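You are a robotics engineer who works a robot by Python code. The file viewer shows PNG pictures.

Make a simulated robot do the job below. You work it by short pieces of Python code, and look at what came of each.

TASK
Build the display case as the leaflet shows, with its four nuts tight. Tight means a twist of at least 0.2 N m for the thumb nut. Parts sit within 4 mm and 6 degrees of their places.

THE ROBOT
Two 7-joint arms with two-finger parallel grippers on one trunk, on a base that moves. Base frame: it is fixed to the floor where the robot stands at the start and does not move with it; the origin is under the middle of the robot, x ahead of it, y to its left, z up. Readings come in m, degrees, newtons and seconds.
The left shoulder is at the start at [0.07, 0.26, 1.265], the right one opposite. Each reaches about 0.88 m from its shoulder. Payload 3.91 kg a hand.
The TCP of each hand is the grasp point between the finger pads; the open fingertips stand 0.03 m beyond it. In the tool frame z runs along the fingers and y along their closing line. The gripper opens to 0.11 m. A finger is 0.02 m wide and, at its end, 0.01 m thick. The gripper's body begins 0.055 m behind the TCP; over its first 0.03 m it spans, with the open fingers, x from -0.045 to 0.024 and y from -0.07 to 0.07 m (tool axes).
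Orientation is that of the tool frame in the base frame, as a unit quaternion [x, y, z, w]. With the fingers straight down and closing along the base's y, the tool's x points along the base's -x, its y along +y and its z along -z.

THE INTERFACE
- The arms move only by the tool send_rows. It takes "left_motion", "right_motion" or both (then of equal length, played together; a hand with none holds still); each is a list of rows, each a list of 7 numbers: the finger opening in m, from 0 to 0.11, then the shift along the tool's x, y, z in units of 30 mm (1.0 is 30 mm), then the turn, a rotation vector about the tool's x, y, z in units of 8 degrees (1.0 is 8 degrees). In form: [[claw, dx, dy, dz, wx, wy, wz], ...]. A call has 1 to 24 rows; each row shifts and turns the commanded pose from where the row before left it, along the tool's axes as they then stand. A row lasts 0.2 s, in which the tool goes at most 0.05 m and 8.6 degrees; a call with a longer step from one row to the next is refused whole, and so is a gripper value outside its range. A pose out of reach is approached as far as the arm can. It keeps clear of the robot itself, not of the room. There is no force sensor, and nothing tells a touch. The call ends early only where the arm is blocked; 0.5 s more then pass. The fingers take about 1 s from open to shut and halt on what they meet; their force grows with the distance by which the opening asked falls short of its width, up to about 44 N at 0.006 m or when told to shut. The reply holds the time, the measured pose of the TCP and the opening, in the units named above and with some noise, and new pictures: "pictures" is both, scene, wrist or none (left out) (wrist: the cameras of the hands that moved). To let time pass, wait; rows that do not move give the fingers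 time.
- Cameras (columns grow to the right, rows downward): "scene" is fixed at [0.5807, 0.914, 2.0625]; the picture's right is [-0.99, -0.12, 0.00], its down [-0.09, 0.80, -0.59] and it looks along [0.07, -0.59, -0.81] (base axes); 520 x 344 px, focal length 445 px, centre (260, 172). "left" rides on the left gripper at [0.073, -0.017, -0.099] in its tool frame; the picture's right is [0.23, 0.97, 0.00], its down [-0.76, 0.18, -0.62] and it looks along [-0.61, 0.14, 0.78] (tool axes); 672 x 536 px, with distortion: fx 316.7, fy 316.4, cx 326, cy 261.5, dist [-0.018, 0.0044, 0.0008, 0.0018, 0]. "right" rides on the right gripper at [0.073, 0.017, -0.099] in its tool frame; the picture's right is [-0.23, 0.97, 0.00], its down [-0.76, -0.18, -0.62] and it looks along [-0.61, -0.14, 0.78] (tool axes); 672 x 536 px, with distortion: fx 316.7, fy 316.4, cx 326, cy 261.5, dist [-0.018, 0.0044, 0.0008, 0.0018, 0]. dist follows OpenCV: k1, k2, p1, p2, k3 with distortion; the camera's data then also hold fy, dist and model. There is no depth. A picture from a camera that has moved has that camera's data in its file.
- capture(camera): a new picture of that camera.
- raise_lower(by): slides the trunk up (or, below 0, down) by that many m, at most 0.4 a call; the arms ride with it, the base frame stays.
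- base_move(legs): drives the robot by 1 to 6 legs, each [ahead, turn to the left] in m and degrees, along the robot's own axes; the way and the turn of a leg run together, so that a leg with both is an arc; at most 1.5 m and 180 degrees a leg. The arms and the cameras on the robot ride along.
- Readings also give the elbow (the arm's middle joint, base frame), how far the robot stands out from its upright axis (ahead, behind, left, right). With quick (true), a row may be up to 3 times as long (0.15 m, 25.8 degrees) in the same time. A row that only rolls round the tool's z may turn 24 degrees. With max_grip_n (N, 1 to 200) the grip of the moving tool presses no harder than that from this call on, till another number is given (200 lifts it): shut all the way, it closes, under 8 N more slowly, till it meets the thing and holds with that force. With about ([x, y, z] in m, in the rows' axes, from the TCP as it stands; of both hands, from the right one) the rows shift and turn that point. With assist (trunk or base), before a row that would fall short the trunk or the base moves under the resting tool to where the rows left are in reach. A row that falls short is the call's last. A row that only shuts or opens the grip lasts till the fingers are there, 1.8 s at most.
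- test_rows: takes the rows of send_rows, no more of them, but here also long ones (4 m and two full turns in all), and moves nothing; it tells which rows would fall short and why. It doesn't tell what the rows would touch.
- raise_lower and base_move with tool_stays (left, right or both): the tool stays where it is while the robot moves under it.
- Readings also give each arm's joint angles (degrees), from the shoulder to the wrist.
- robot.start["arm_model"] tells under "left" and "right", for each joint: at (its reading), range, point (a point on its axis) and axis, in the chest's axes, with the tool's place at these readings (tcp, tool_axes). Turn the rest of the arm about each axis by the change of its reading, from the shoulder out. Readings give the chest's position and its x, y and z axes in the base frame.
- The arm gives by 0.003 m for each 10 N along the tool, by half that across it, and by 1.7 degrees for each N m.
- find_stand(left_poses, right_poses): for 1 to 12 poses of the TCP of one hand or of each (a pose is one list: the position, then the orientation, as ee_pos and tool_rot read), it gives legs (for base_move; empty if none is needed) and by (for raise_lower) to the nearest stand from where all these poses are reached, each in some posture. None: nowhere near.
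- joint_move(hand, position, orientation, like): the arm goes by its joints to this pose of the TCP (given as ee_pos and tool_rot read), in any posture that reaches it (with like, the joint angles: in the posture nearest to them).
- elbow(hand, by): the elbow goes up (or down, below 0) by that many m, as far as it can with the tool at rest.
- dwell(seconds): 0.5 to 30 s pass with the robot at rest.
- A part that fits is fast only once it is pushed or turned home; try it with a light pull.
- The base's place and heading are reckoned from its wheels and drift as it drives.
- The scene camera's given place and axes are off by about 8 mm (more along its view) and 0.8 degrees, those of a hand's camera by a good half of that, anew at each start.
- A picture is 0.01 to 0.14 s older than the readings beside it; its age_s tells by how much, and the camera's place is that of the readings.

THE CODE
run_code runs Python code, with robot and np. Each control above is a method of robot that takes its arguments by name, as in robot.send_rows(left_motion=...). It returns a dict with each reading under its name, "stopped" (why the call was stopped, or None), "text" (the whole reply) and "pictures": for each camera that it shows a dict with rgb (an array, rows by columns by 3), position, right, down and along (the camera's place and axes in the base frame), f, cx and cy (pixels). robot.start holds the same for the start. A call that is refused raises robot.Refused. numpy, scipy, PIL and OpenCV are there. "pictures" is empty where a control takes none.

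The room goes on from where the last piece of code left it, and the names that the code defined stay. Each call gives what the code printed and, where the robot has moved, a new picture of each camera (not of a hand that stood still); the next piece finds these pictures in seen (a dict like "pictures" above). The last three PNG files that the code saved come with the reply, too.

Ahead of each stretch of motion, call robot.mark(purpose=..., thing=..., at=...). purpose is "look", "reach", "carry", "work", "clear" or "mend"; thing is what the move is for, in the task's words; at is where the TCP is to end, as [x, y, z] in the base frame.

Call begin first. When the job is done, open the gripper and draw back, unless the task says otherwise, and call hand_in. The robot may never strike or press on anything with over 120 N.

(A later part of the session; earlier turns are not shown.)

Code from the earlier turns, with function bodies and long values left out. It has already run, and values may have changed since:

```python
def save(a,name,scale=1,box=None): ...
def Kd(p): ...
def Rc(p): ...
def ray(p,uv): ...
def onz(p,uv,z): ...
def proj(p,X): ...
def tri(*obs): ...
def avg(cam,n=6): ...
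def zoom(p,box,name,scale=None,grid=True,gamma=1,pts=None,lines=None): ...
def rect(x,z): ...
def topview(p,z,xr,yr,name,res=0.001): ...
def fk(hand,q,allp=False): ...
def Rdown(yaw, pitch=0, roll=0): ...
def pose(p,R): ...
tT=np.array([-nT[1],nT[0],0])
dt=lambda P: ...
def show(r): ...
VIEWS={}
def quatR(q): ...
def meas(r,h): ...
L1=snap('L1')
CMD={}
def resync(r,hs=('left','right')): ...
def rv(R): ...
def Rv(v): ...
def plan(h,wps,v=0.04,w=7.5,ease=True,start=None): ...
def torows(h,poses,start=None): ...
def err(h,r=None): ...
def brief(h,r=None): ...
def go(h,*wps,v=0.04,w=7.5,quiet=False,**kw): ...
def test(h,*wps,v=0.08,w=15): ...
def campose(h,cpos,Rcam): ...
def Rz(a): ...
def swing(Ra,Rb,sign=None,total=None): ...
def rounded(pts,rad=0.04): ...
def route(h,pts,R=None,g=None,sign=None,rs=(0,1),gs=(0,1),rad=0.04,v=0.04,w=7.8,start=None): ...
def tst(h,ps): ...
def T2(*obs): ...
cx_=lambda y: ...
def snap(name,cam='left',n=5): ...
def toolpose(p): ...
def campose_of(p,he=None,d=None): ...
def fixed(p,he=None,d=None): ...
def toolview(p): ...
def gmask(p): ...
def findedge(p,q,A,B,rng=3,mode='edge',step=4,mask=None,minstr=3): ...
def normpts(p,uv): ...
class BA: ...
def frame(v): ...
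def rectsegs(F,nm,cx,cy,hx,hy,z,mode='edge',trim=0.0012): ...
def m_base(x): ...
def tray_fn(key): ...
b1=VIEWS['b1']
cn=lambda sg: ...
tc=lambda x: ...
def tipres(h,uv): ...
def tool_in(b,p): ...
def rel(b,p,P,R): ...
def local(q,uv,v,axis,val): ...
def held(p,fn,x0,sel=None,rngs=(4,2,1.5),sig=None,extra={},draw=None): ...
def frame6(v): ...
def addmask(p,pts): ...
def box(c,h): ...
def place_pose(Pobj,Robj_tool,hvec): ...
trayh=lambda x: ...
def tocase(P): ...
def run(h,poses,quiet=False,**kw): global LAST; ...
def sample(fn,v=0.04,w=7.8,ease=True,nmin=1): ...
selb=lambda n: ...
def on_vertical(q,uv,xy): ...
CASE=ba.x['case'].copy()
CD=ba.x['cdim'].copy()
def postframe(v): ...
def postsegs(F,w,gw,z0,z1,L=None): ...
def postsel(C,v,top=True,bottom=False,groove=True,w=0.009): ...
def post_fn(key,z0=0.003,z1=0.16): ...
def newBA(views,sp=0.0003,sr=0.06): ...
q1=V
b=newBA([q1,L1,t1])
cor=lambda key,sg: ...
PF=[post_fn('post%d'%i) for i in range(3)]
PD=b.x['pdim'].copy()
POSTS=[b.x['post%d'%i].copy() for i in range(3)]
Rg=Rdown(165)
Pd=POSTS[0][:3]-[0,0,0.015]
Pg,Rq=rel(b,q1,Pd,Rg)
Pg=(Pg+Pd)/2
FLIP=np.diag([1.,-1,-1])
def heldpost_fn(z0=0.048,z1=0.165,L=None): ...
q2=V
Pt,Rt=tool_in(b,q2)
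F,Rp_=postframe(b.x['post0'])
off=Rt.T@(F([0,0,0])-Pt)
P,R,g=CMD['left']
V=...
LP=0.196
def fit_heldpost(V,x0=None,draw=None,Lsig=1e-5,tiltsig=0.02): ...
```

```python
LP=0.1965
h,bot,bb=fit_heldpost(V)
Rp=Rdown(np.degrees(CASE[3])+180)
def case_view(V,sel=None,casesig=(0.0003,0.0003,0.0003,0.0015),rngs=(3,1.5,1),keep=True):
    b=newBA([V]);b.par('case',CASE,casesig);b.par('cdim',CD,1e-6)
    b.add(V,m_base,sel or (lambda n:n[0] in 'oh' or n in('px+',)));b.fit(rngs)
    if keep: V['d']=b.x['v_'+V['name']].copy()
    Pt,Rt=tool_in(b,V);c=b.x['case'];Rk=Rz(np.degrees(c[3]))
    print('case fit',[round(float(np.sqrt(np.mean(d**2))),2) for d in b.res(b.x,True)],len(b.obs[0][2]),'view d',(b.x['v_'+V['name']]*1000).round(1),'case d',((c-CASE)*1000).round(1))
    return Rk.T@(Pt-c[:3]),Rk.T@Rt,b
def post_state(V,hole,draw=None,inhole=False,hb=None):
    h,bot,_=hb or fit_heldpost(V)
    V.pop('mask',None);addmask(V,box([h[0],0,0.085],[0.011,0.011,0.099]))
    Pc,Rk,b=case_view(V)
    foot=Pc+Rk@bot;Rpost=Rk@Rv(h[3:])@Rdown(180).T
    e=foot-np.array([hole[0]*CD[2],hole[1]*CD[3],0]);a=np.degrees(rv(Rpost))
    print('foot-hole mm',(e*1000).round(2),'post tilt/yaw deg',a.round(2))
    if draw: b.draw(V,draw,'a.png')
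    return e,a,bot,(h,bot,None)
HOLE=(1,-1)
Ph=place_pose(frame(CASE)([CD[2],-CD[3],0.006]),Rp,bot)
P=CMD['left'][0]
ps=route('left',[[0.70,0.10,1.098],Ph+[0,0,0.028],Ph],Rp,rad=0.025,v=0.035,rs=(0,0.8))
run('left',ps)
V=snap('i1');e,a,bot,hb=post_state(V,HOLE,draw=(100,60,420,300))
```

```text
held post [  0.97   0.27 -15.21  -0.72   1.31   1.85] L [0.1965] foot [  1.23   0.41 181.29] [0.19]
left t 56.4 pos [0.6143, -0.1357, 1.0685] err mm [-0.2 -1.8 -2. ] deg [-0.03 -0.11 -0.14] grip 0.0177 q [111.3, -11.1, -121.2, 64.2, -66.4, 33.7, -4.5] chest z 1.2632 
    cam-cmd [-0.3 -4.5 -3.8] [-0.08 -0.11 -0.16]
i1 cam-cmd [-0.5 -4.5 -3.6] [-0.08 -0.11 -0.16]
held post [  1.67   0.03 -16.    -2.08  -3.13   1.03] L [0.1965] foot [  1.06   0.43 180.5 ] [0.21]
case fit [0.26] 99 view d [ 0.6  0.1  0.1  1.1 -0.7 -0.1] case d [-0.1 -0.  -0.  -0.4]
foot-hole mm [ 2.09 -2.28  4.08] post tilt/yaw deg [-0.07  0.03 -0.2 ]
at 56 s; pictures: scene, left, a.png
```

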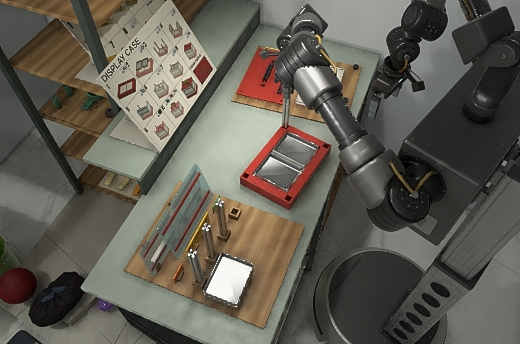

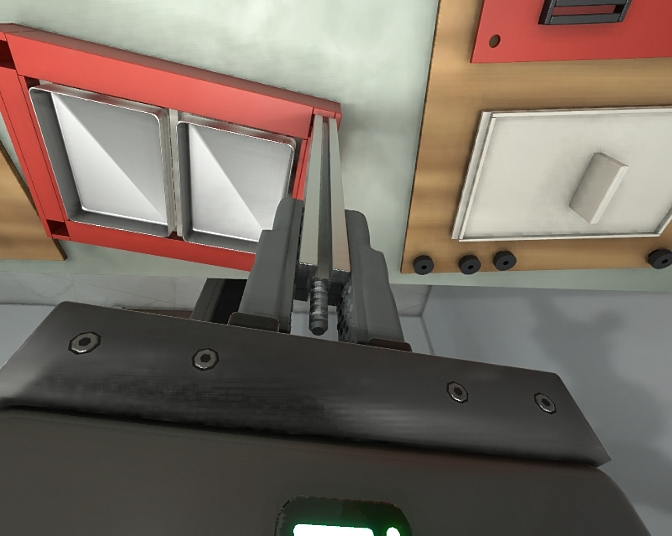

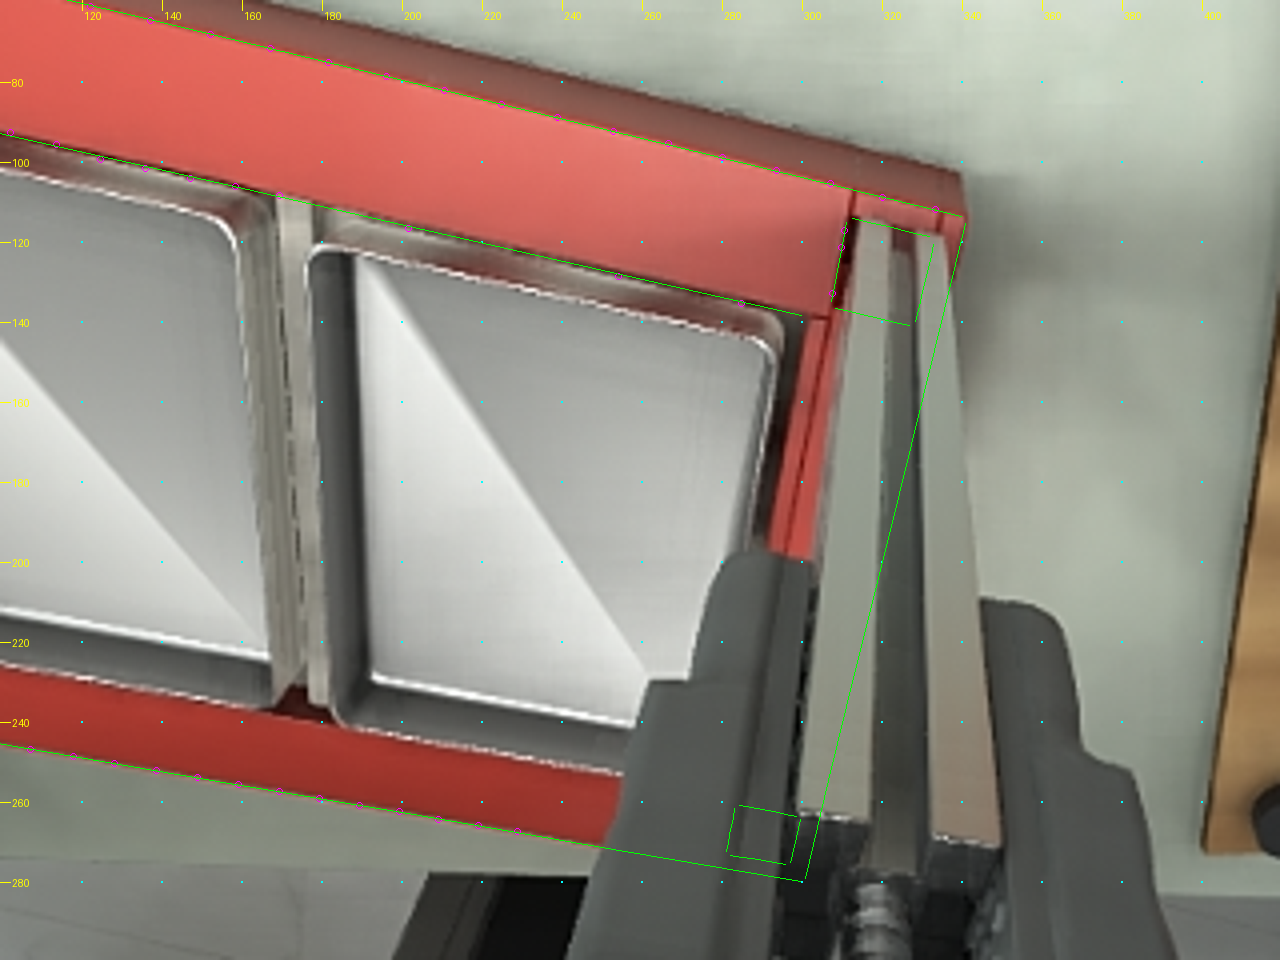

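```python
for n,p in VIEWS.items():
    if 'cmd' in p and 'd' in p:
        P,R=toolpose(p);print(n,((P+p['d'][:3]-p['cmd'][0])*1000).round(1),np.degrees(rv(Rv(p['d'][3:])@R@p['cmd'][1].T)).round(2),'| meas',((p['meas'][0]-P-p['d'][:3])*1000).round(1))
def nudge(h,dcase,drot=None,n=1,g=None,quiet=False,about=None,**kw):
    P,R,g0=CMD[h];Rk=Rz(np.degrees(CASE[3]));d=Rk@np.array(dcase,float);w_=np.zeros(3) if drot is None else Rk@np.radians(drot)
    ps=[]
    for i in range(1,n+1):
        s=i/n;R2=Rv(w_*s)@R;P2=P+d*s
        if about is not None: P2=P2+(R-R2)@np.array(about)
        ps.append((P2,R2,g0 if g is None else g))
    return run(h,ps,quiet=quiet,**kw)
def local_fn(hole):
    def f(x):
        F=frame(x['case']);hx,hy,ax,ay,hh,px,py,dp=x['cdim'];sx,sy=hole;G=lambda a,b_:F([sx*a,sy*b_,0])
        return [('l1',G(hx,hy-.001),G(hx,hy-.03),'edge'),('l2',G(hx-.001,hy),G(hx-.03,hy),'edge')]
    return f
def post_state(V,hole,draw=None,hb=None):
    h,bot,_=hb or fit_heldpost(V)
    V.pop('mask',None);addmask(V,box([bot[0],bot[1],bot[2]/2-0.005],[0.0098,0.0098,bot[2]/2+0.005]))
    b=newBA([V],0.0007,0.12);b.par('case',CASE,(0.0003,0.0003,0.0003,0.0015));b.par('cdim',CD,1e-6)
    hn='h'+('F' if hole[0]>0 else 'N')+('L' if hole[1]>0 else 'R')
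    b.add(V,m_base,lambda n:(n[0] in 'oh' or n in('px+',)) and n[:3]!=hn)
    b.add(V,local_fn(hole),None,0.25);b.fit((3,1.5,1))
    V['d']=b.x['v_'+V['name']].copy()
    Pt,Rt=tool_in(b,V);c=b.x['case'];Rk=Rz(np.degrees(c[3]));Pc=Rk.T@(Pt-c[:3]);Rk=Rk.T@Rt
    foot=Pc+Rk@bot;Rpost=Rk@Rv(h[3:])@Rdown(180).T
    e=foot-np.array([hole[0]*CD[2],hole[1]*CD[3],0]);a=np.degrees(rv(Rpost))
    print('foot-hole mm',(e*1000).round(2),'tilt/yaw',a.round(2),'res',[(len(d),round(float(np.sqrt(np.mean(d**2))),2)) for d in b.res(b.x,True)],'case d',((c-CASE)*1000).round(1))
    if draw: b.draw(V,draw,'a.png')
    return e,a,bot,(h,bot,None)
e,a,bot,hb=post_state(V,HOLE)
nudge('left',[-e[0],-e[1],-0.001],[0,0,-a[2]])
V=snap('i2');e,a,bot,hb=post_state(V,HOLE,draw=(280,90,370,160))
```

```text
b1 [ 0.1 -1.8  1.2] [-0.02 -0.08  0.27] | meas [0.  0.8 0.4]
t1 [ 1.6 -2.   2.4] [-0.08  0.15  0.03] | meas [0.9 0.6 0.6]
t2 [0.6 0.2 0. ] [-0.03 -0.21  0.16] | meas [0.2 0.3 0.9]
p1 [-0.5  1.9 -2.3] [-0.21  0.04 -0.12] | meas [-0.5  0.9  0. ]
p2 [ 1.2  0.  -2.1] [ 0.06 -0.26  0.07] | meas [-0.  -0.2  0.4]
p3 [ 0.8  0.3 -1.3] [-0.12 -0.29  0.08] | meas [-0.6  0.3  0.2]
t4 [-3.9 -0.8 -0.4] [ 0.13 -0.03 -0.14] | meas [-0.3  0.9  0. ]
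t5 [-1.5 -1.1 -1. ] [ 0.16  0.03 -0.12] | meas [ 0.4  0.7 -0.5]
p4 [ 0.3  0.4 -2.1] [-0.27 -0.15 -0.13] | meas [-0.4  0.3 -0. ]
p5 [ 1.2 -1.4  0.3] [-0.13 -0.31 -0.31] | meas [-0.5 -0.8 -0.5]
p6 [ 0.7 -1.1  1.2] [ 0.24 -0.46  0.18] | meas [ 0.2 -0.5  0.8]
q1 [ 1.  -0.1  1.4] [-0.16 -0.01 -0.18] | meas [ 0.2  0.5 -0.1]
i1 [ 0.4 -3.  -2.7] [-0.02 -0.15 -0.16] | meas [-0.6  1.2  0.7]
held post [  1.67   0.03 -16.    -2.08  -3.13   1.03] L [0.1965] foot [  1.06   0.43 180.5 ] [0.21]
foot-hole mm [ 2.03 -1.66  3.41] tilt/yaw [-0.07  0.11 -0.14] res [(97, 0.28), (10, 0.16)] case d [-0.1 -0.1  0.1 -0.7]
left t 56.9 pos [0.6149, -0.1338, 1.0672] err mm [ 1.5 -2.3 -2.3] deg [-0.03 -0.11 -0.28] grip 0.0177 q [111.5, -10.5, -120.7, 65.2, -66.5, 33.2, -4.1] chest z 1.2632 
    cam-cmd [ 1.8 -2.9 -1.9] [-0.15 -0.14 -0.31]
i2 cam-cmd [ 1.4 -3.  -1.7] [-0.15 -0.14 -0.31]
held post [  1.69   0.02 -16.02  -2.02  -2.54   1.79] L [0.1965] foot [  1.19   0.41 180.48] [0.19]
foot-hole mm [0.8  0.29 4.22] tilt/yaw [-0.12  0.06 -0.19] res [(100, 0.25), (11, 0.14)] case d [-0.  -0.  -0.1 -0.5]
at 57 s; pictures: scene, a.png
```

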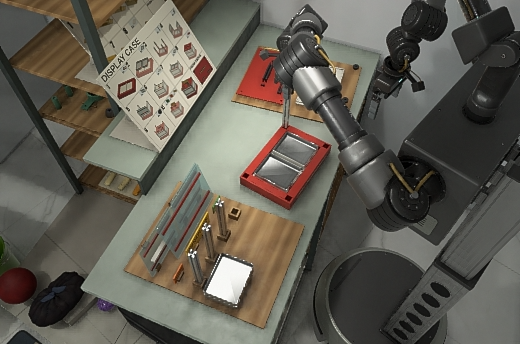

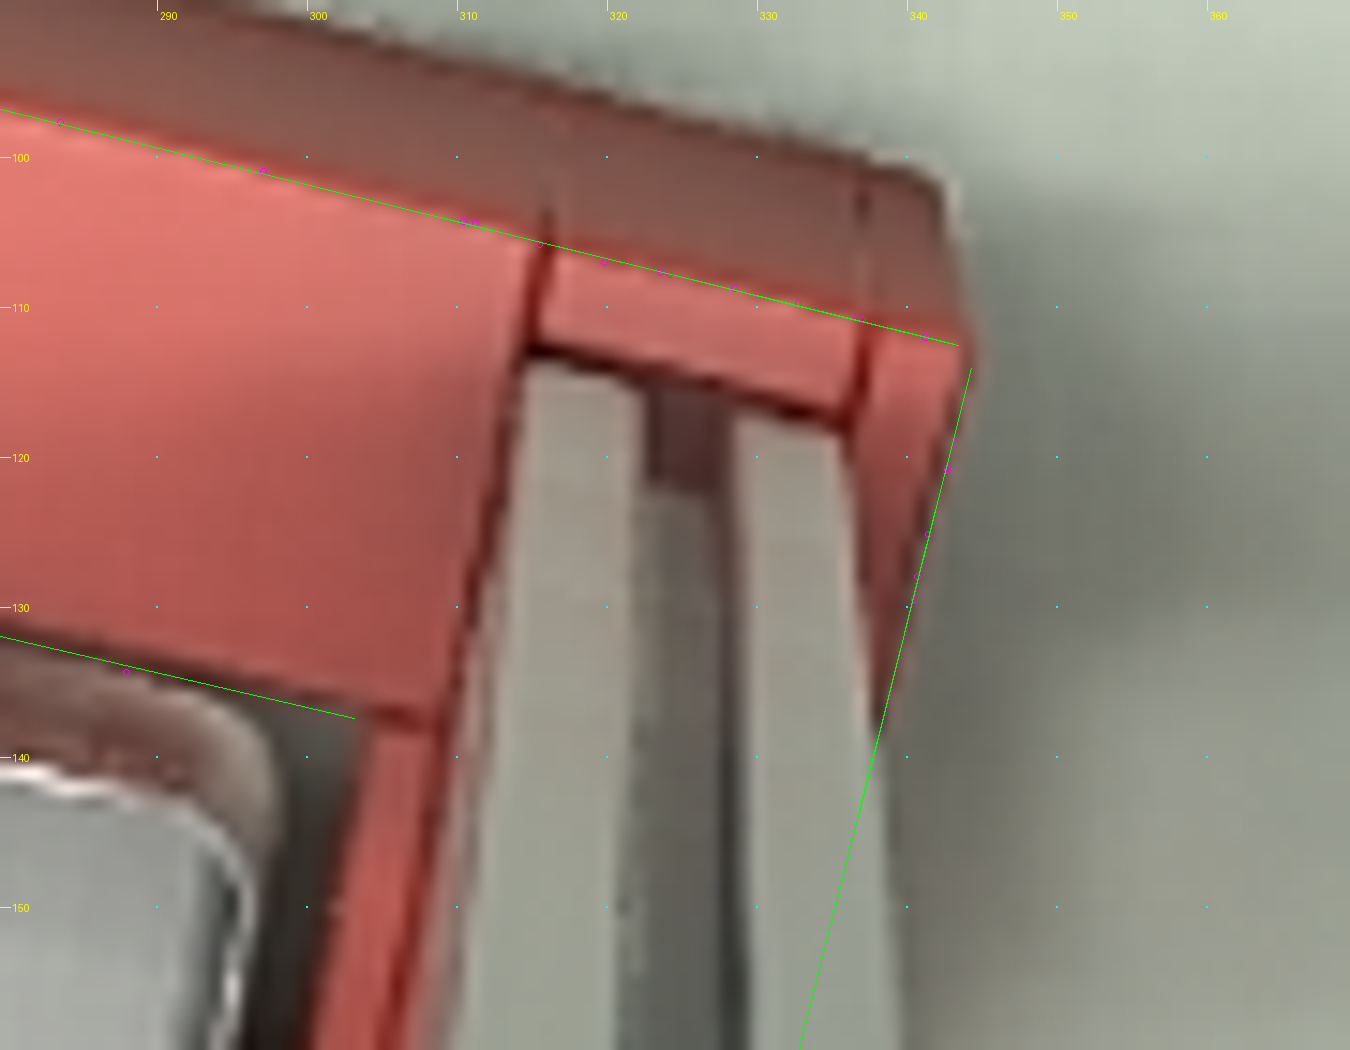

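```python
def local_fn(hole):
    def f(x):
        F=frame(x['case']);hx,hy,ax,ay,hh,px,py,dp=x['cdim'];sx,sy=hole;G=lambda a,b_:F([sx*a,sy*b_,0])
        S=[('l1',G(hx,hy-.001),G(hx,hy-.03),'edge')]
        a0,a1=(ax+hh+.0008,hx-.0008) if sx>0 else (ax-hh-.002,ax-hh-.016)
        S+=[('s1',G(a0,ay+hh-.0001),G(a1,ay+hh-.0001),'dark'),('s2',G(a0,ay-hh+.0001),G(a1,ay-hh+.0001),'dark')]
        if sx<0: S=S[1:]
        return S
    return f
e,a,bot,hb=post_state(V,HOLE,hb=hb)
nudge('left',[-e[0],-e[1],-0.0025])
V=snap('i3');e,a,bot,_=post_state(V,HOLE,draw=(280,90,370,160),hb=hb)
```

```text
foot-hole mm [ 0.86 -0.    4.5 ] tilt/yaw [-0.12  0.06 -0.21] res [(100, 0.24), (14, 0.13)] case d [ 0.   0.  -0.1 -0.1]
left t 57.4 pos [0.6132, -0.1333, 1.0658] err mm [ 0.6 -2.1 -1.2] deg [-0.03 -0.11 -0.28] grip 0.0177 q [111.2, -10.4, -120.5, 65.8, -66.4, 32.6, -3.6] chest z 1.2632 
    cam-cmd [ 1.4 -2.9 -3.3] [-0.12 -0.19 -0.27]
i3 cam-cmd [ 1.  -3.1 -3. ] [-0.12 -0.19 -0.27]
foot-hole mm [-0.85 -0.08  1.41] tilt/yaw [-0.12  0.01 -0.2 ] res [(96, 0.26), (14, 0.19)] case d [ 0.  -0.  -0.1 -0.1]
at 57 s; pictures: scene, left, a.png
```

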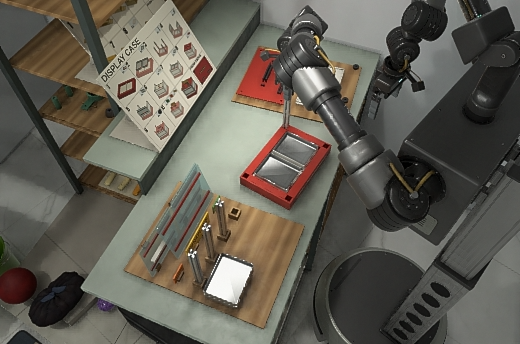

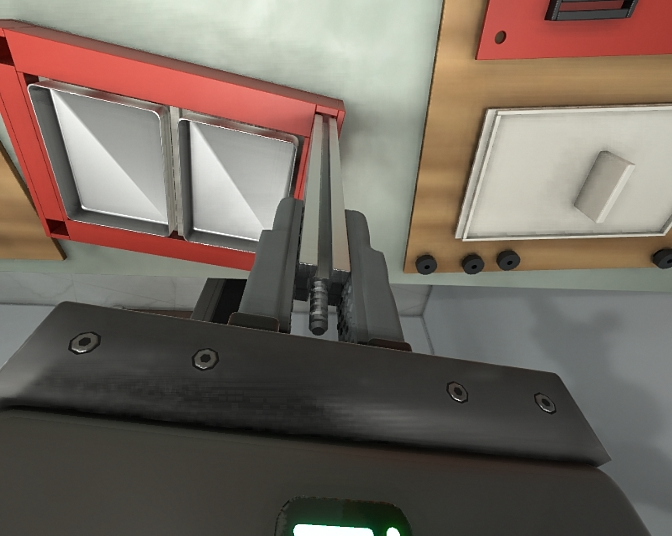

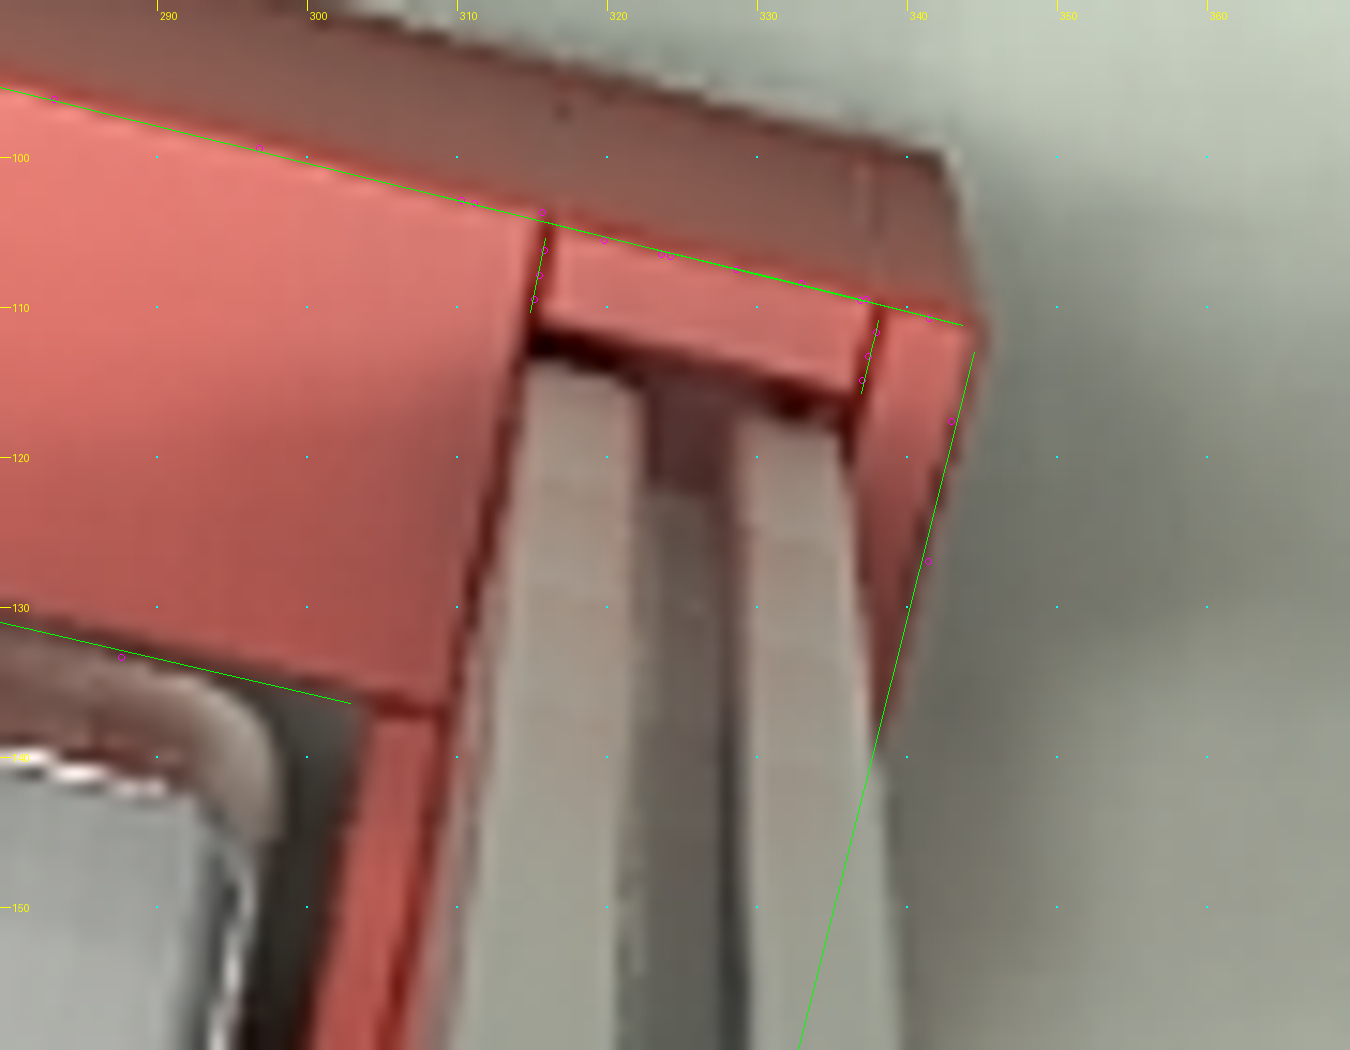

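```python
nudge('left',[-e[0],-e[1],-0.001])
V=snap('i4');e,a,bot,_=post_state(V,HOLE,draw=(280,90,370,160),hb=hb)
```

```text
left t 58.0 pos [0.6142, -0.1314, 1.0641] err mm [ 0.8  0.1 -1.9] deg [-0.03 -0.11 -0.28] grip 0.0177 q [111.1, -10.2, -120.5, 65.9, -66.3, 32.5, -3.7] chest z 1.2632 
    cam-cmd [ 0.  -1.5 -2. ] [ 0.02 -0.14 -0.31]
i4 cam-cmd [-0.3 -2.  -1.8] [ 0.02 -0.14 -0.31]
foot-hole mm [-0.52  0.76  0.61] tilt/yaw [-0.07  0.04 -0.21] res [(98, 0.26), (14, 0.17)] case d [-0.   0.1 -0.  -0.4]
at 58 s; pictures: scene, a.png
```

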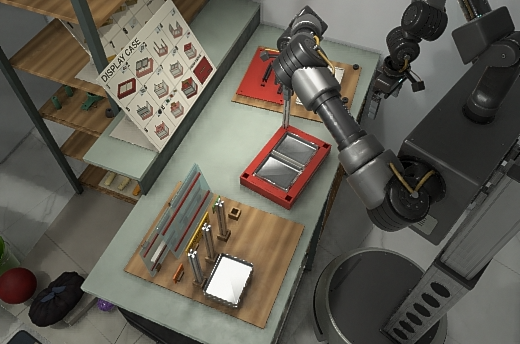

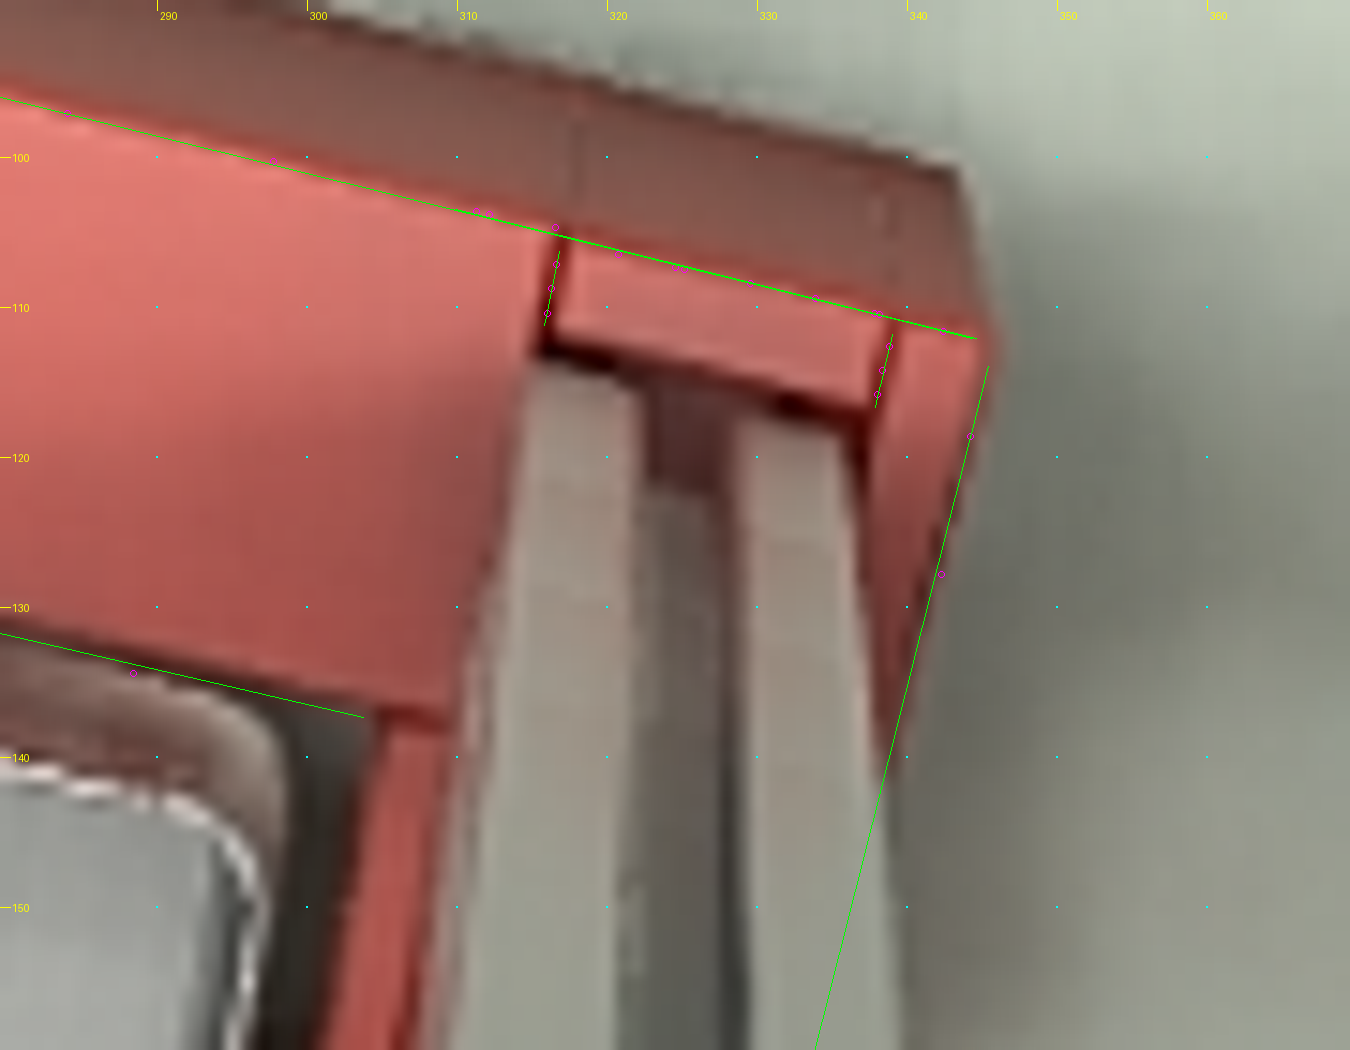

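```python
nudge('left',[-e[0],-e[1],-0.0006],quiet=True)
V=snap('i5');e,a,bot,_=post_state(V,HOLE,hb=hb)
nudge('left',[-e[0]*.7,-e[1]*.7,-0.003],n=2)
V=snap('i6');e,a,bot,_=post_state(V,HOLE,draw=(280,90,370,160),hb=hb)
```

```text
i5 cam-cmd [-0.3 -3.3 -1.4] [-0.02 -0.14 -0.38]
foot-hole mm [ 0.25 -0.28  0.77] tilt/yaw [-0.03  0.08 -0.22] res [(98, 0.26), (14, 0.14)] case d [-0.  -0.1 -0.  -0.8]
left t 59.3 pos [0.6124, -0.131, 1.0626] err mm [-1.   1.1  0.2] deg [-0.16 -0.2  -0.28] grip 0.0177 q [110.8, -10.1, -120.4, 66.1, -66.1, 32.0, -3.4] chest z 1.2632 
    cam-cmd [-0.3 -1.4 -1.1] [-0.31 -0.3  -0.22]
i6 cam-cmd [-0.9 -1.1 -0.6] [-0.31 -0.3  -0.22]
foot-hole mm [-0.27  0.21 -1.54] tilt/yaw [-0.23 -0.14 -0.19] res [(94, 0.26), (14, 0.13)] case d [-0.1  0.1 -0.  -0.3]
at 59 s; pictures: scene, a.png
```

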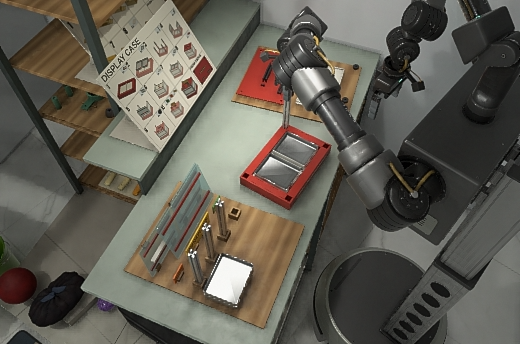

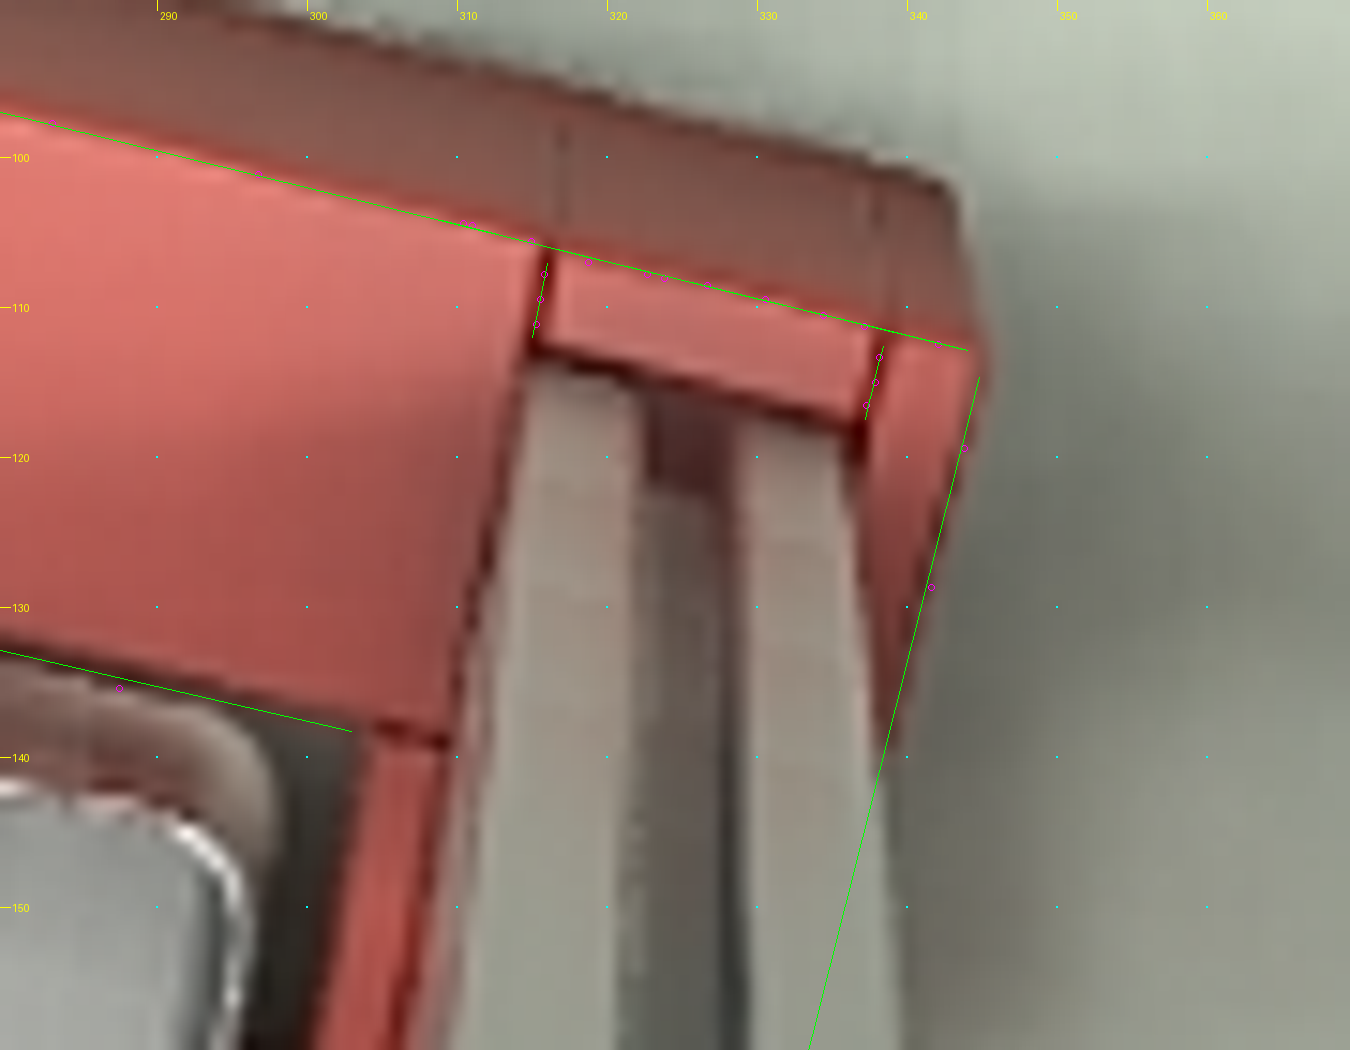

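```python
print('hole floor',local(fixed(b1),[(162.7,43.5)],CASE,1,CD[3]+CD[4]),local(fixed(b1),[(162.7,43.5)],CASE,0,CD[2]-CD[4]))
robot.mark(purpose='work',thing='post',at=list(map(float,CMD['left'][0]-[0,0,0.035])))
nudge('left',[0.0005,-0.0003,-0.022],n=4)
V=snap('i7')
def hand_state(V,hole,bot,draw=None):
    return post_state(V,hole,draw=draw,hb=(hb[0],bot,None))
e,a,bot,_=post_state(V,HOLE,draw=(240,70,400,300),hb=hb)
```

```text
hole floor [[ 0.07    0.1343 -0.0337]] [[ 0.0705  0.1331 -0.0309]]
left t 60.9 pos [0.6125, -0.1339, 1.0391] err mm [-1.3 -1.3 -1.3] deg [-0.27 -0.17 -0.28] grip 0.0177 q [108.5, -10.1, -120.8, 66.3, -65.0, 29.7, -2.9] chest z 1.2632 
    cam-cmd [-0.7 -1.6 -1.3] [-0.25 -0.27 -0.26]
i7 cam-cmd [-1.3 -1.5 -0.9] [-0.25 -0.27 -0.26]
foot-hole mm [ -0.12  -0.2  -24.54] tilt/yaw [-0.17 -0.17 -0.25] res [(80, 0.28), (6, 0.1)] case d [-0.1 -0.1 -0.  -0.1]
at 61 s; pictures: scene, left, a.png
```

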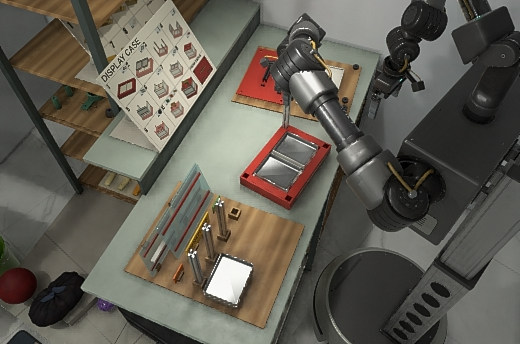

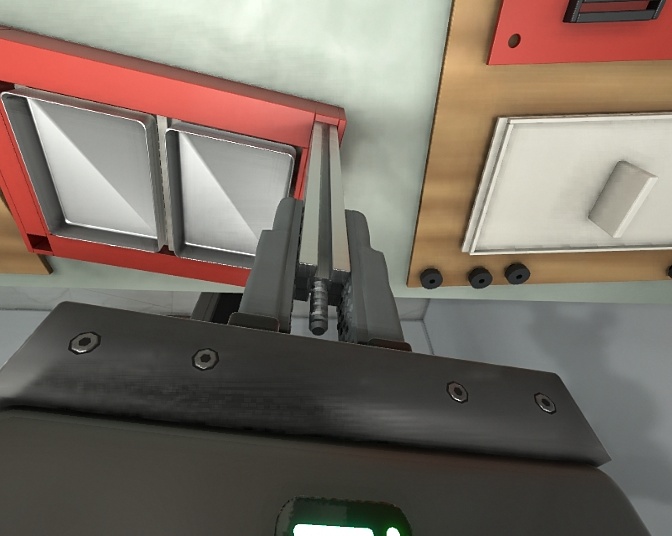

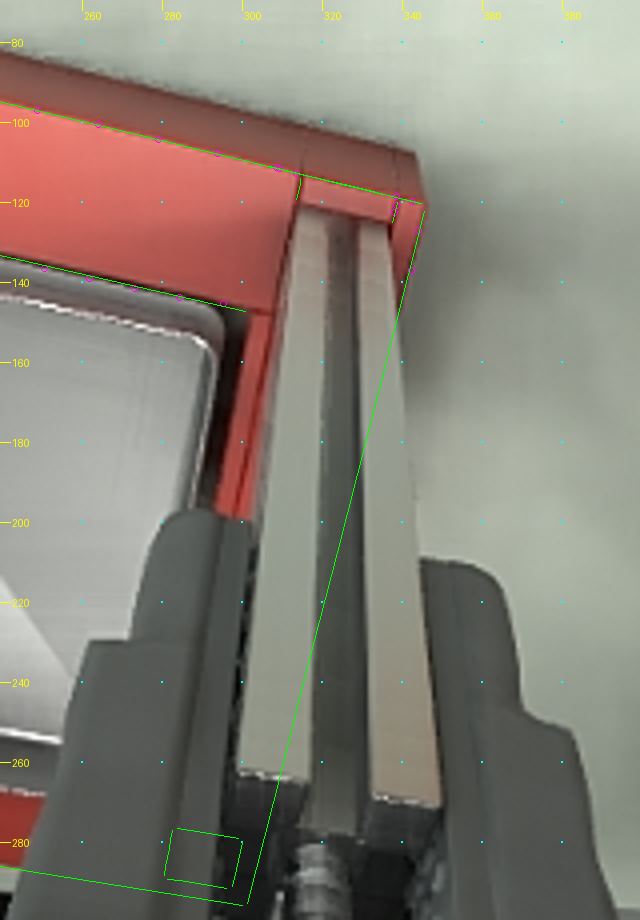

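```python
def top_in_hand(V,h0):
    def f(x):
        F=frame6(x['h']);G=lambda X:F(np.array(X)@FLIP.T)
        return postsegs(G,PD[0],PD[1],0.004,0.14)
    q=toolview(V);q['cam']='scene';q['name']='tool';q['mask']=np.zeros(V['rgb'].shape[:2],np.uint8)
    b=BA();b.par('h',h0,[.0002,.001,.005,.01,.003,0.01]);b.view(q,1e-6,1e-4);b.add(q,f,['c3','g0+1','g0-1','t0+1','t0-1']);b.fit((3,1.5,1))
    print('   top in hand',(b.x['h']*1000).round(2));return b.x['h']
top_in_hand(V,hb[0])
for k,dz in enumerate((0.010,0.003,0.003)):
    nudge('left',[0,0,-dz],n=2 if dz>.005 else 1)
    V=snap('i8_%d'%k);e,a,bot,_=post_state(V,HOLE,hb=hb);top_in_hand(V,hb[0])
```

```text
top in hand [  1.71   0.02 -16.02  -1.39  -2.33   3.12]
left t 61.9 pos [0.6134, -0.133, 1.031] err mm [-0.4 -0.4  0.6] deg [-0.27 -0.17 -0.28] grip 0.0177 q [107.5, -10.1, -121.0, 66.2, -64.6, 28.9, -2.8] chest z 1.2632 
    cam-cmd [-0.4 -0.6  1.2] [-0.32 -0.26 -0.17]
i8_0 cam-cmd [-0.9 -0.2  1.6] [-0.32 -0.26 -0.17]
foot-hole mm [  0.05  -0.16 -32.86] tilt/yaw [-0.32 -0.23 -0.16] res [(72, 0.24), (4, 0.34)] case d [-0.1 -0.   0.1  0.1]
   top in hand [  1.71   0.03 -16.01  -1.32  -2.31   3.06]
left t 62.3 pos [0.6132, -0.1326, 1.0277] err mm [-0.6  0.   0.3] deg [-0.22  0.05 -0.28] grip 0.0177 q [107.3, -10.1, -121.2, 65.9, -64.5, 29.0, -2.9] chest z 1.2632 
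    cam-cmd [ 0.2 -1.1  1.1] [-0.26 -0.09 -0.12]
i8_1 cam-cmd [ 0.  -0.8  1.3] [-0.26 -0.09 -0.12]
foot-hole mm [ -0.08  -0.19 -35.54] tilt/yaw [-0.29 -0.04 -0.16] res [(73, 0.22), (5, 0.26)] case d [-0.1  0.  -0.   0.3]
   top in hand [  1.71   0.03 -16.01  -1.35  -2.31   2.92]
left t 62.9 pos [0.6129, -0.1324, 1.0277] err mm [-0.9  0.2  3.3] deg [-0.36 -0.04 -0.17] grip 0.0177 q [107.1, -10.2, -121.3, 65.6, -64.4, 28.9, -3.0] chest z 1.2639 
    cam-cmd [-0.1 -1.   4. ] [-0.31 -0.22 -0.07]
i8_2 cam-cmd [-0.5 -0.5  4.4] [-0.31 -0.22 -0.07]
foot-hole mm [  0.06  -0.18 -35.51] tilt/yaw [-0.28 -0.18 -0.09] res [(72, 0.22), (5, 0.11)] case d [-0.1  0.  -0.   0.2]
   top in hand [  1.71   0.03 -16.02  -1.32  -2.3    2.97]
at 63 s; pictures: scene, left
```

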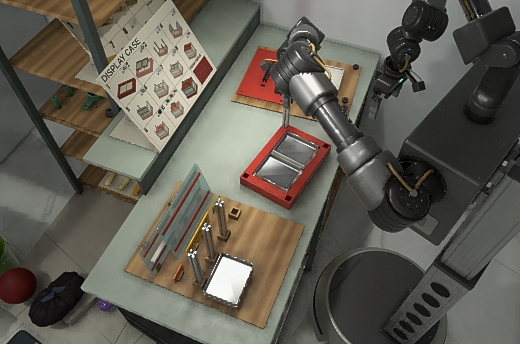

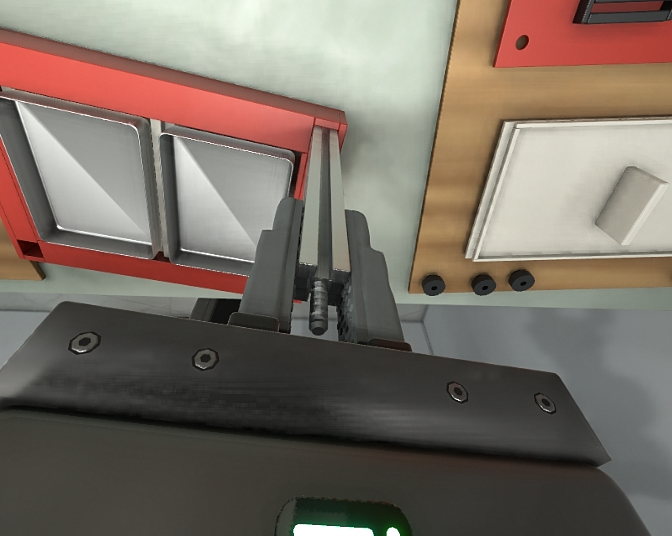

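```python
nudge('left',[0,0,-0.005],n=1)
V=snap('i9');e,a,bot,_=post_state(V,HOLE,hb=hb);top_in_hand(V,hb[0])
nudge('left',[0,0,0.0115],n=2)
V=snap('i10');e,a,bot,_=post_state(V,HOLE,hb=hb,draw=(0,20,400,300));top_in_hand(V,hb[0])
```

```text
left t 63.3 pos [0.6137, -0.1342, 1.0279] err mm [-0.1 -1.6  8.5] deg [-0.3  -0.28 -0.05] grip 0.0177 q [107.0, -10.6, -121.5, 65.0, -64.6, 29.1, -3.2] chest z 1.2638 
    cam-cmd [-1.  -2.3  8.7] [-0.29 -0.35  0.05]
i9 cam-cmd [-1.6 -1.7  9.2] [-0.29 -0.35  0.05]
foot-hole mm [  0.11  -0.19 -35.57] tilt/yaw [-0.15 -0.25 -0.01] res [(72, 0.23), (4, 0.11)] case d [-0.  -0.2 -0.   0.4]
   top in hand [  1.71   0.02 -16.01  -1.37  -2.3    3.09]
left t 64.2 pos [0.6146, -0.1337, 1.0314] err mm [ 0.8 -1.1  0.5] deg [ 0.09 -0.14 -0.28] grip 0.0177 q [107.5, -10.6, -121.3, 65.1, -65.0, 29.8, -3.5] chest z 1.2637 
    cam-cmd [-0.5 -1.8  0.6] [ 0.14 -0.15 -0.3 ]
i10 cam-cmd [-0.9 -2.4  0.8] [ 0.14 -0.15 -0.3 ]
foot-hole mm [ -0.28  -0.03 -32.44] tilt/yaw [ 0.04  0.1  -0.23] res [(73, 0.26), (4, 0.29)] case d [ 0.   0.   0.  -0.2]
   top in hand [  1.71   0.02 -16.02  -1.44  -2.28   2.75]
at 64 s; pictures: scene, left, a.png
```

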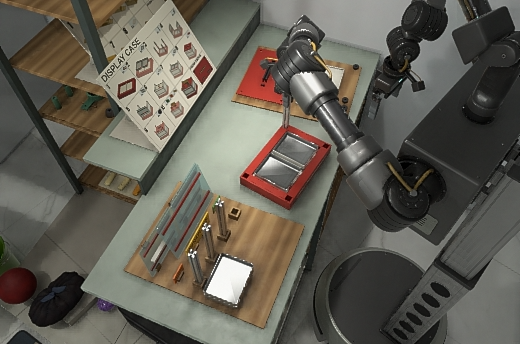

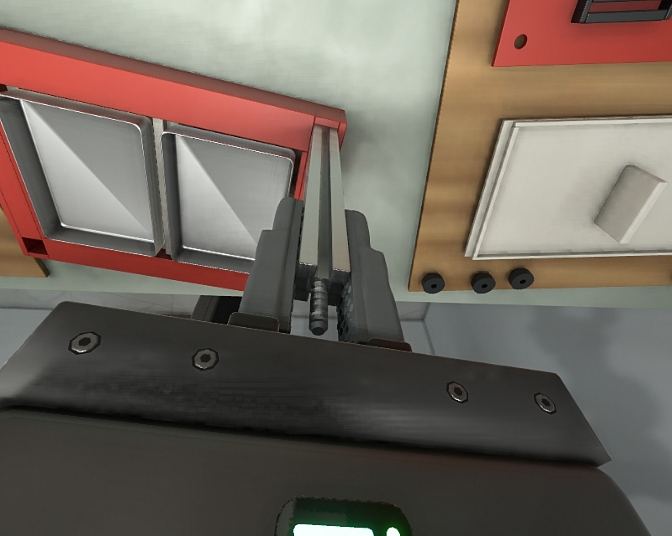

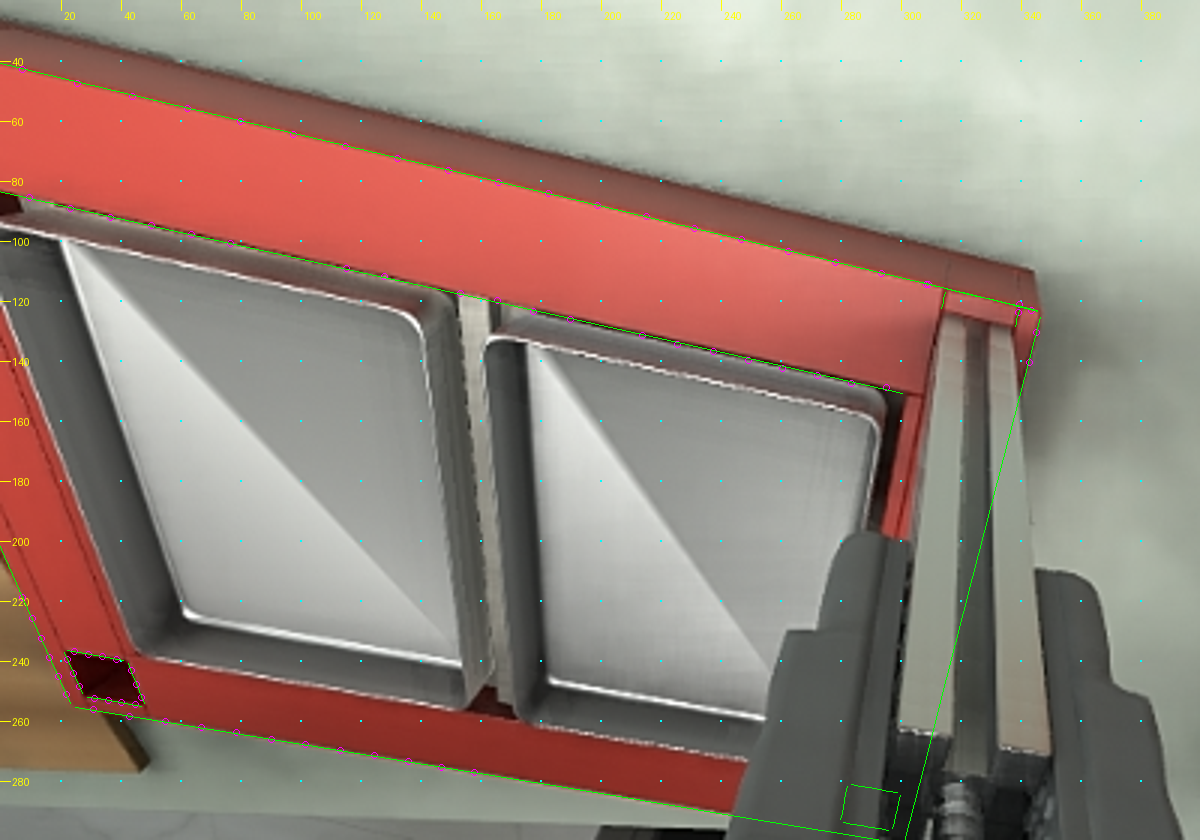

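```python
def holelines(p,hole,depths):
    q=fixed(p);F=frame(CASE);L=[]
    for d in depths:
        c=[F([hole[0]*CD[2]+a*0.0093,hole[1]*CD[3]+b_*0.0093,-d]) for a,b_ in[(1,1),(1,-1),(-1,-1),(-1,1),(1,1)]]
        L.append(proj(q,c))
    return L
zoom(b1,(132,5,182,60),'a.png',18,gamma=0.5,lines=holelines(b1,(1,1),[0,0.036]))
zoom(L1,(322,120,357,152),'b.png',28,gamma=0.5,lines=holelines(L1,(-1,1),[0,0.036]))
zoom(VIEWS['p1'],(490,15,590,105),'c.png',11,gamma=0.4,lines=holelines(VIEWS['p1'],(1,-1),[0,0.036]))
```

```text
at 64 s; pictures: a.png, b.png, c.png
```

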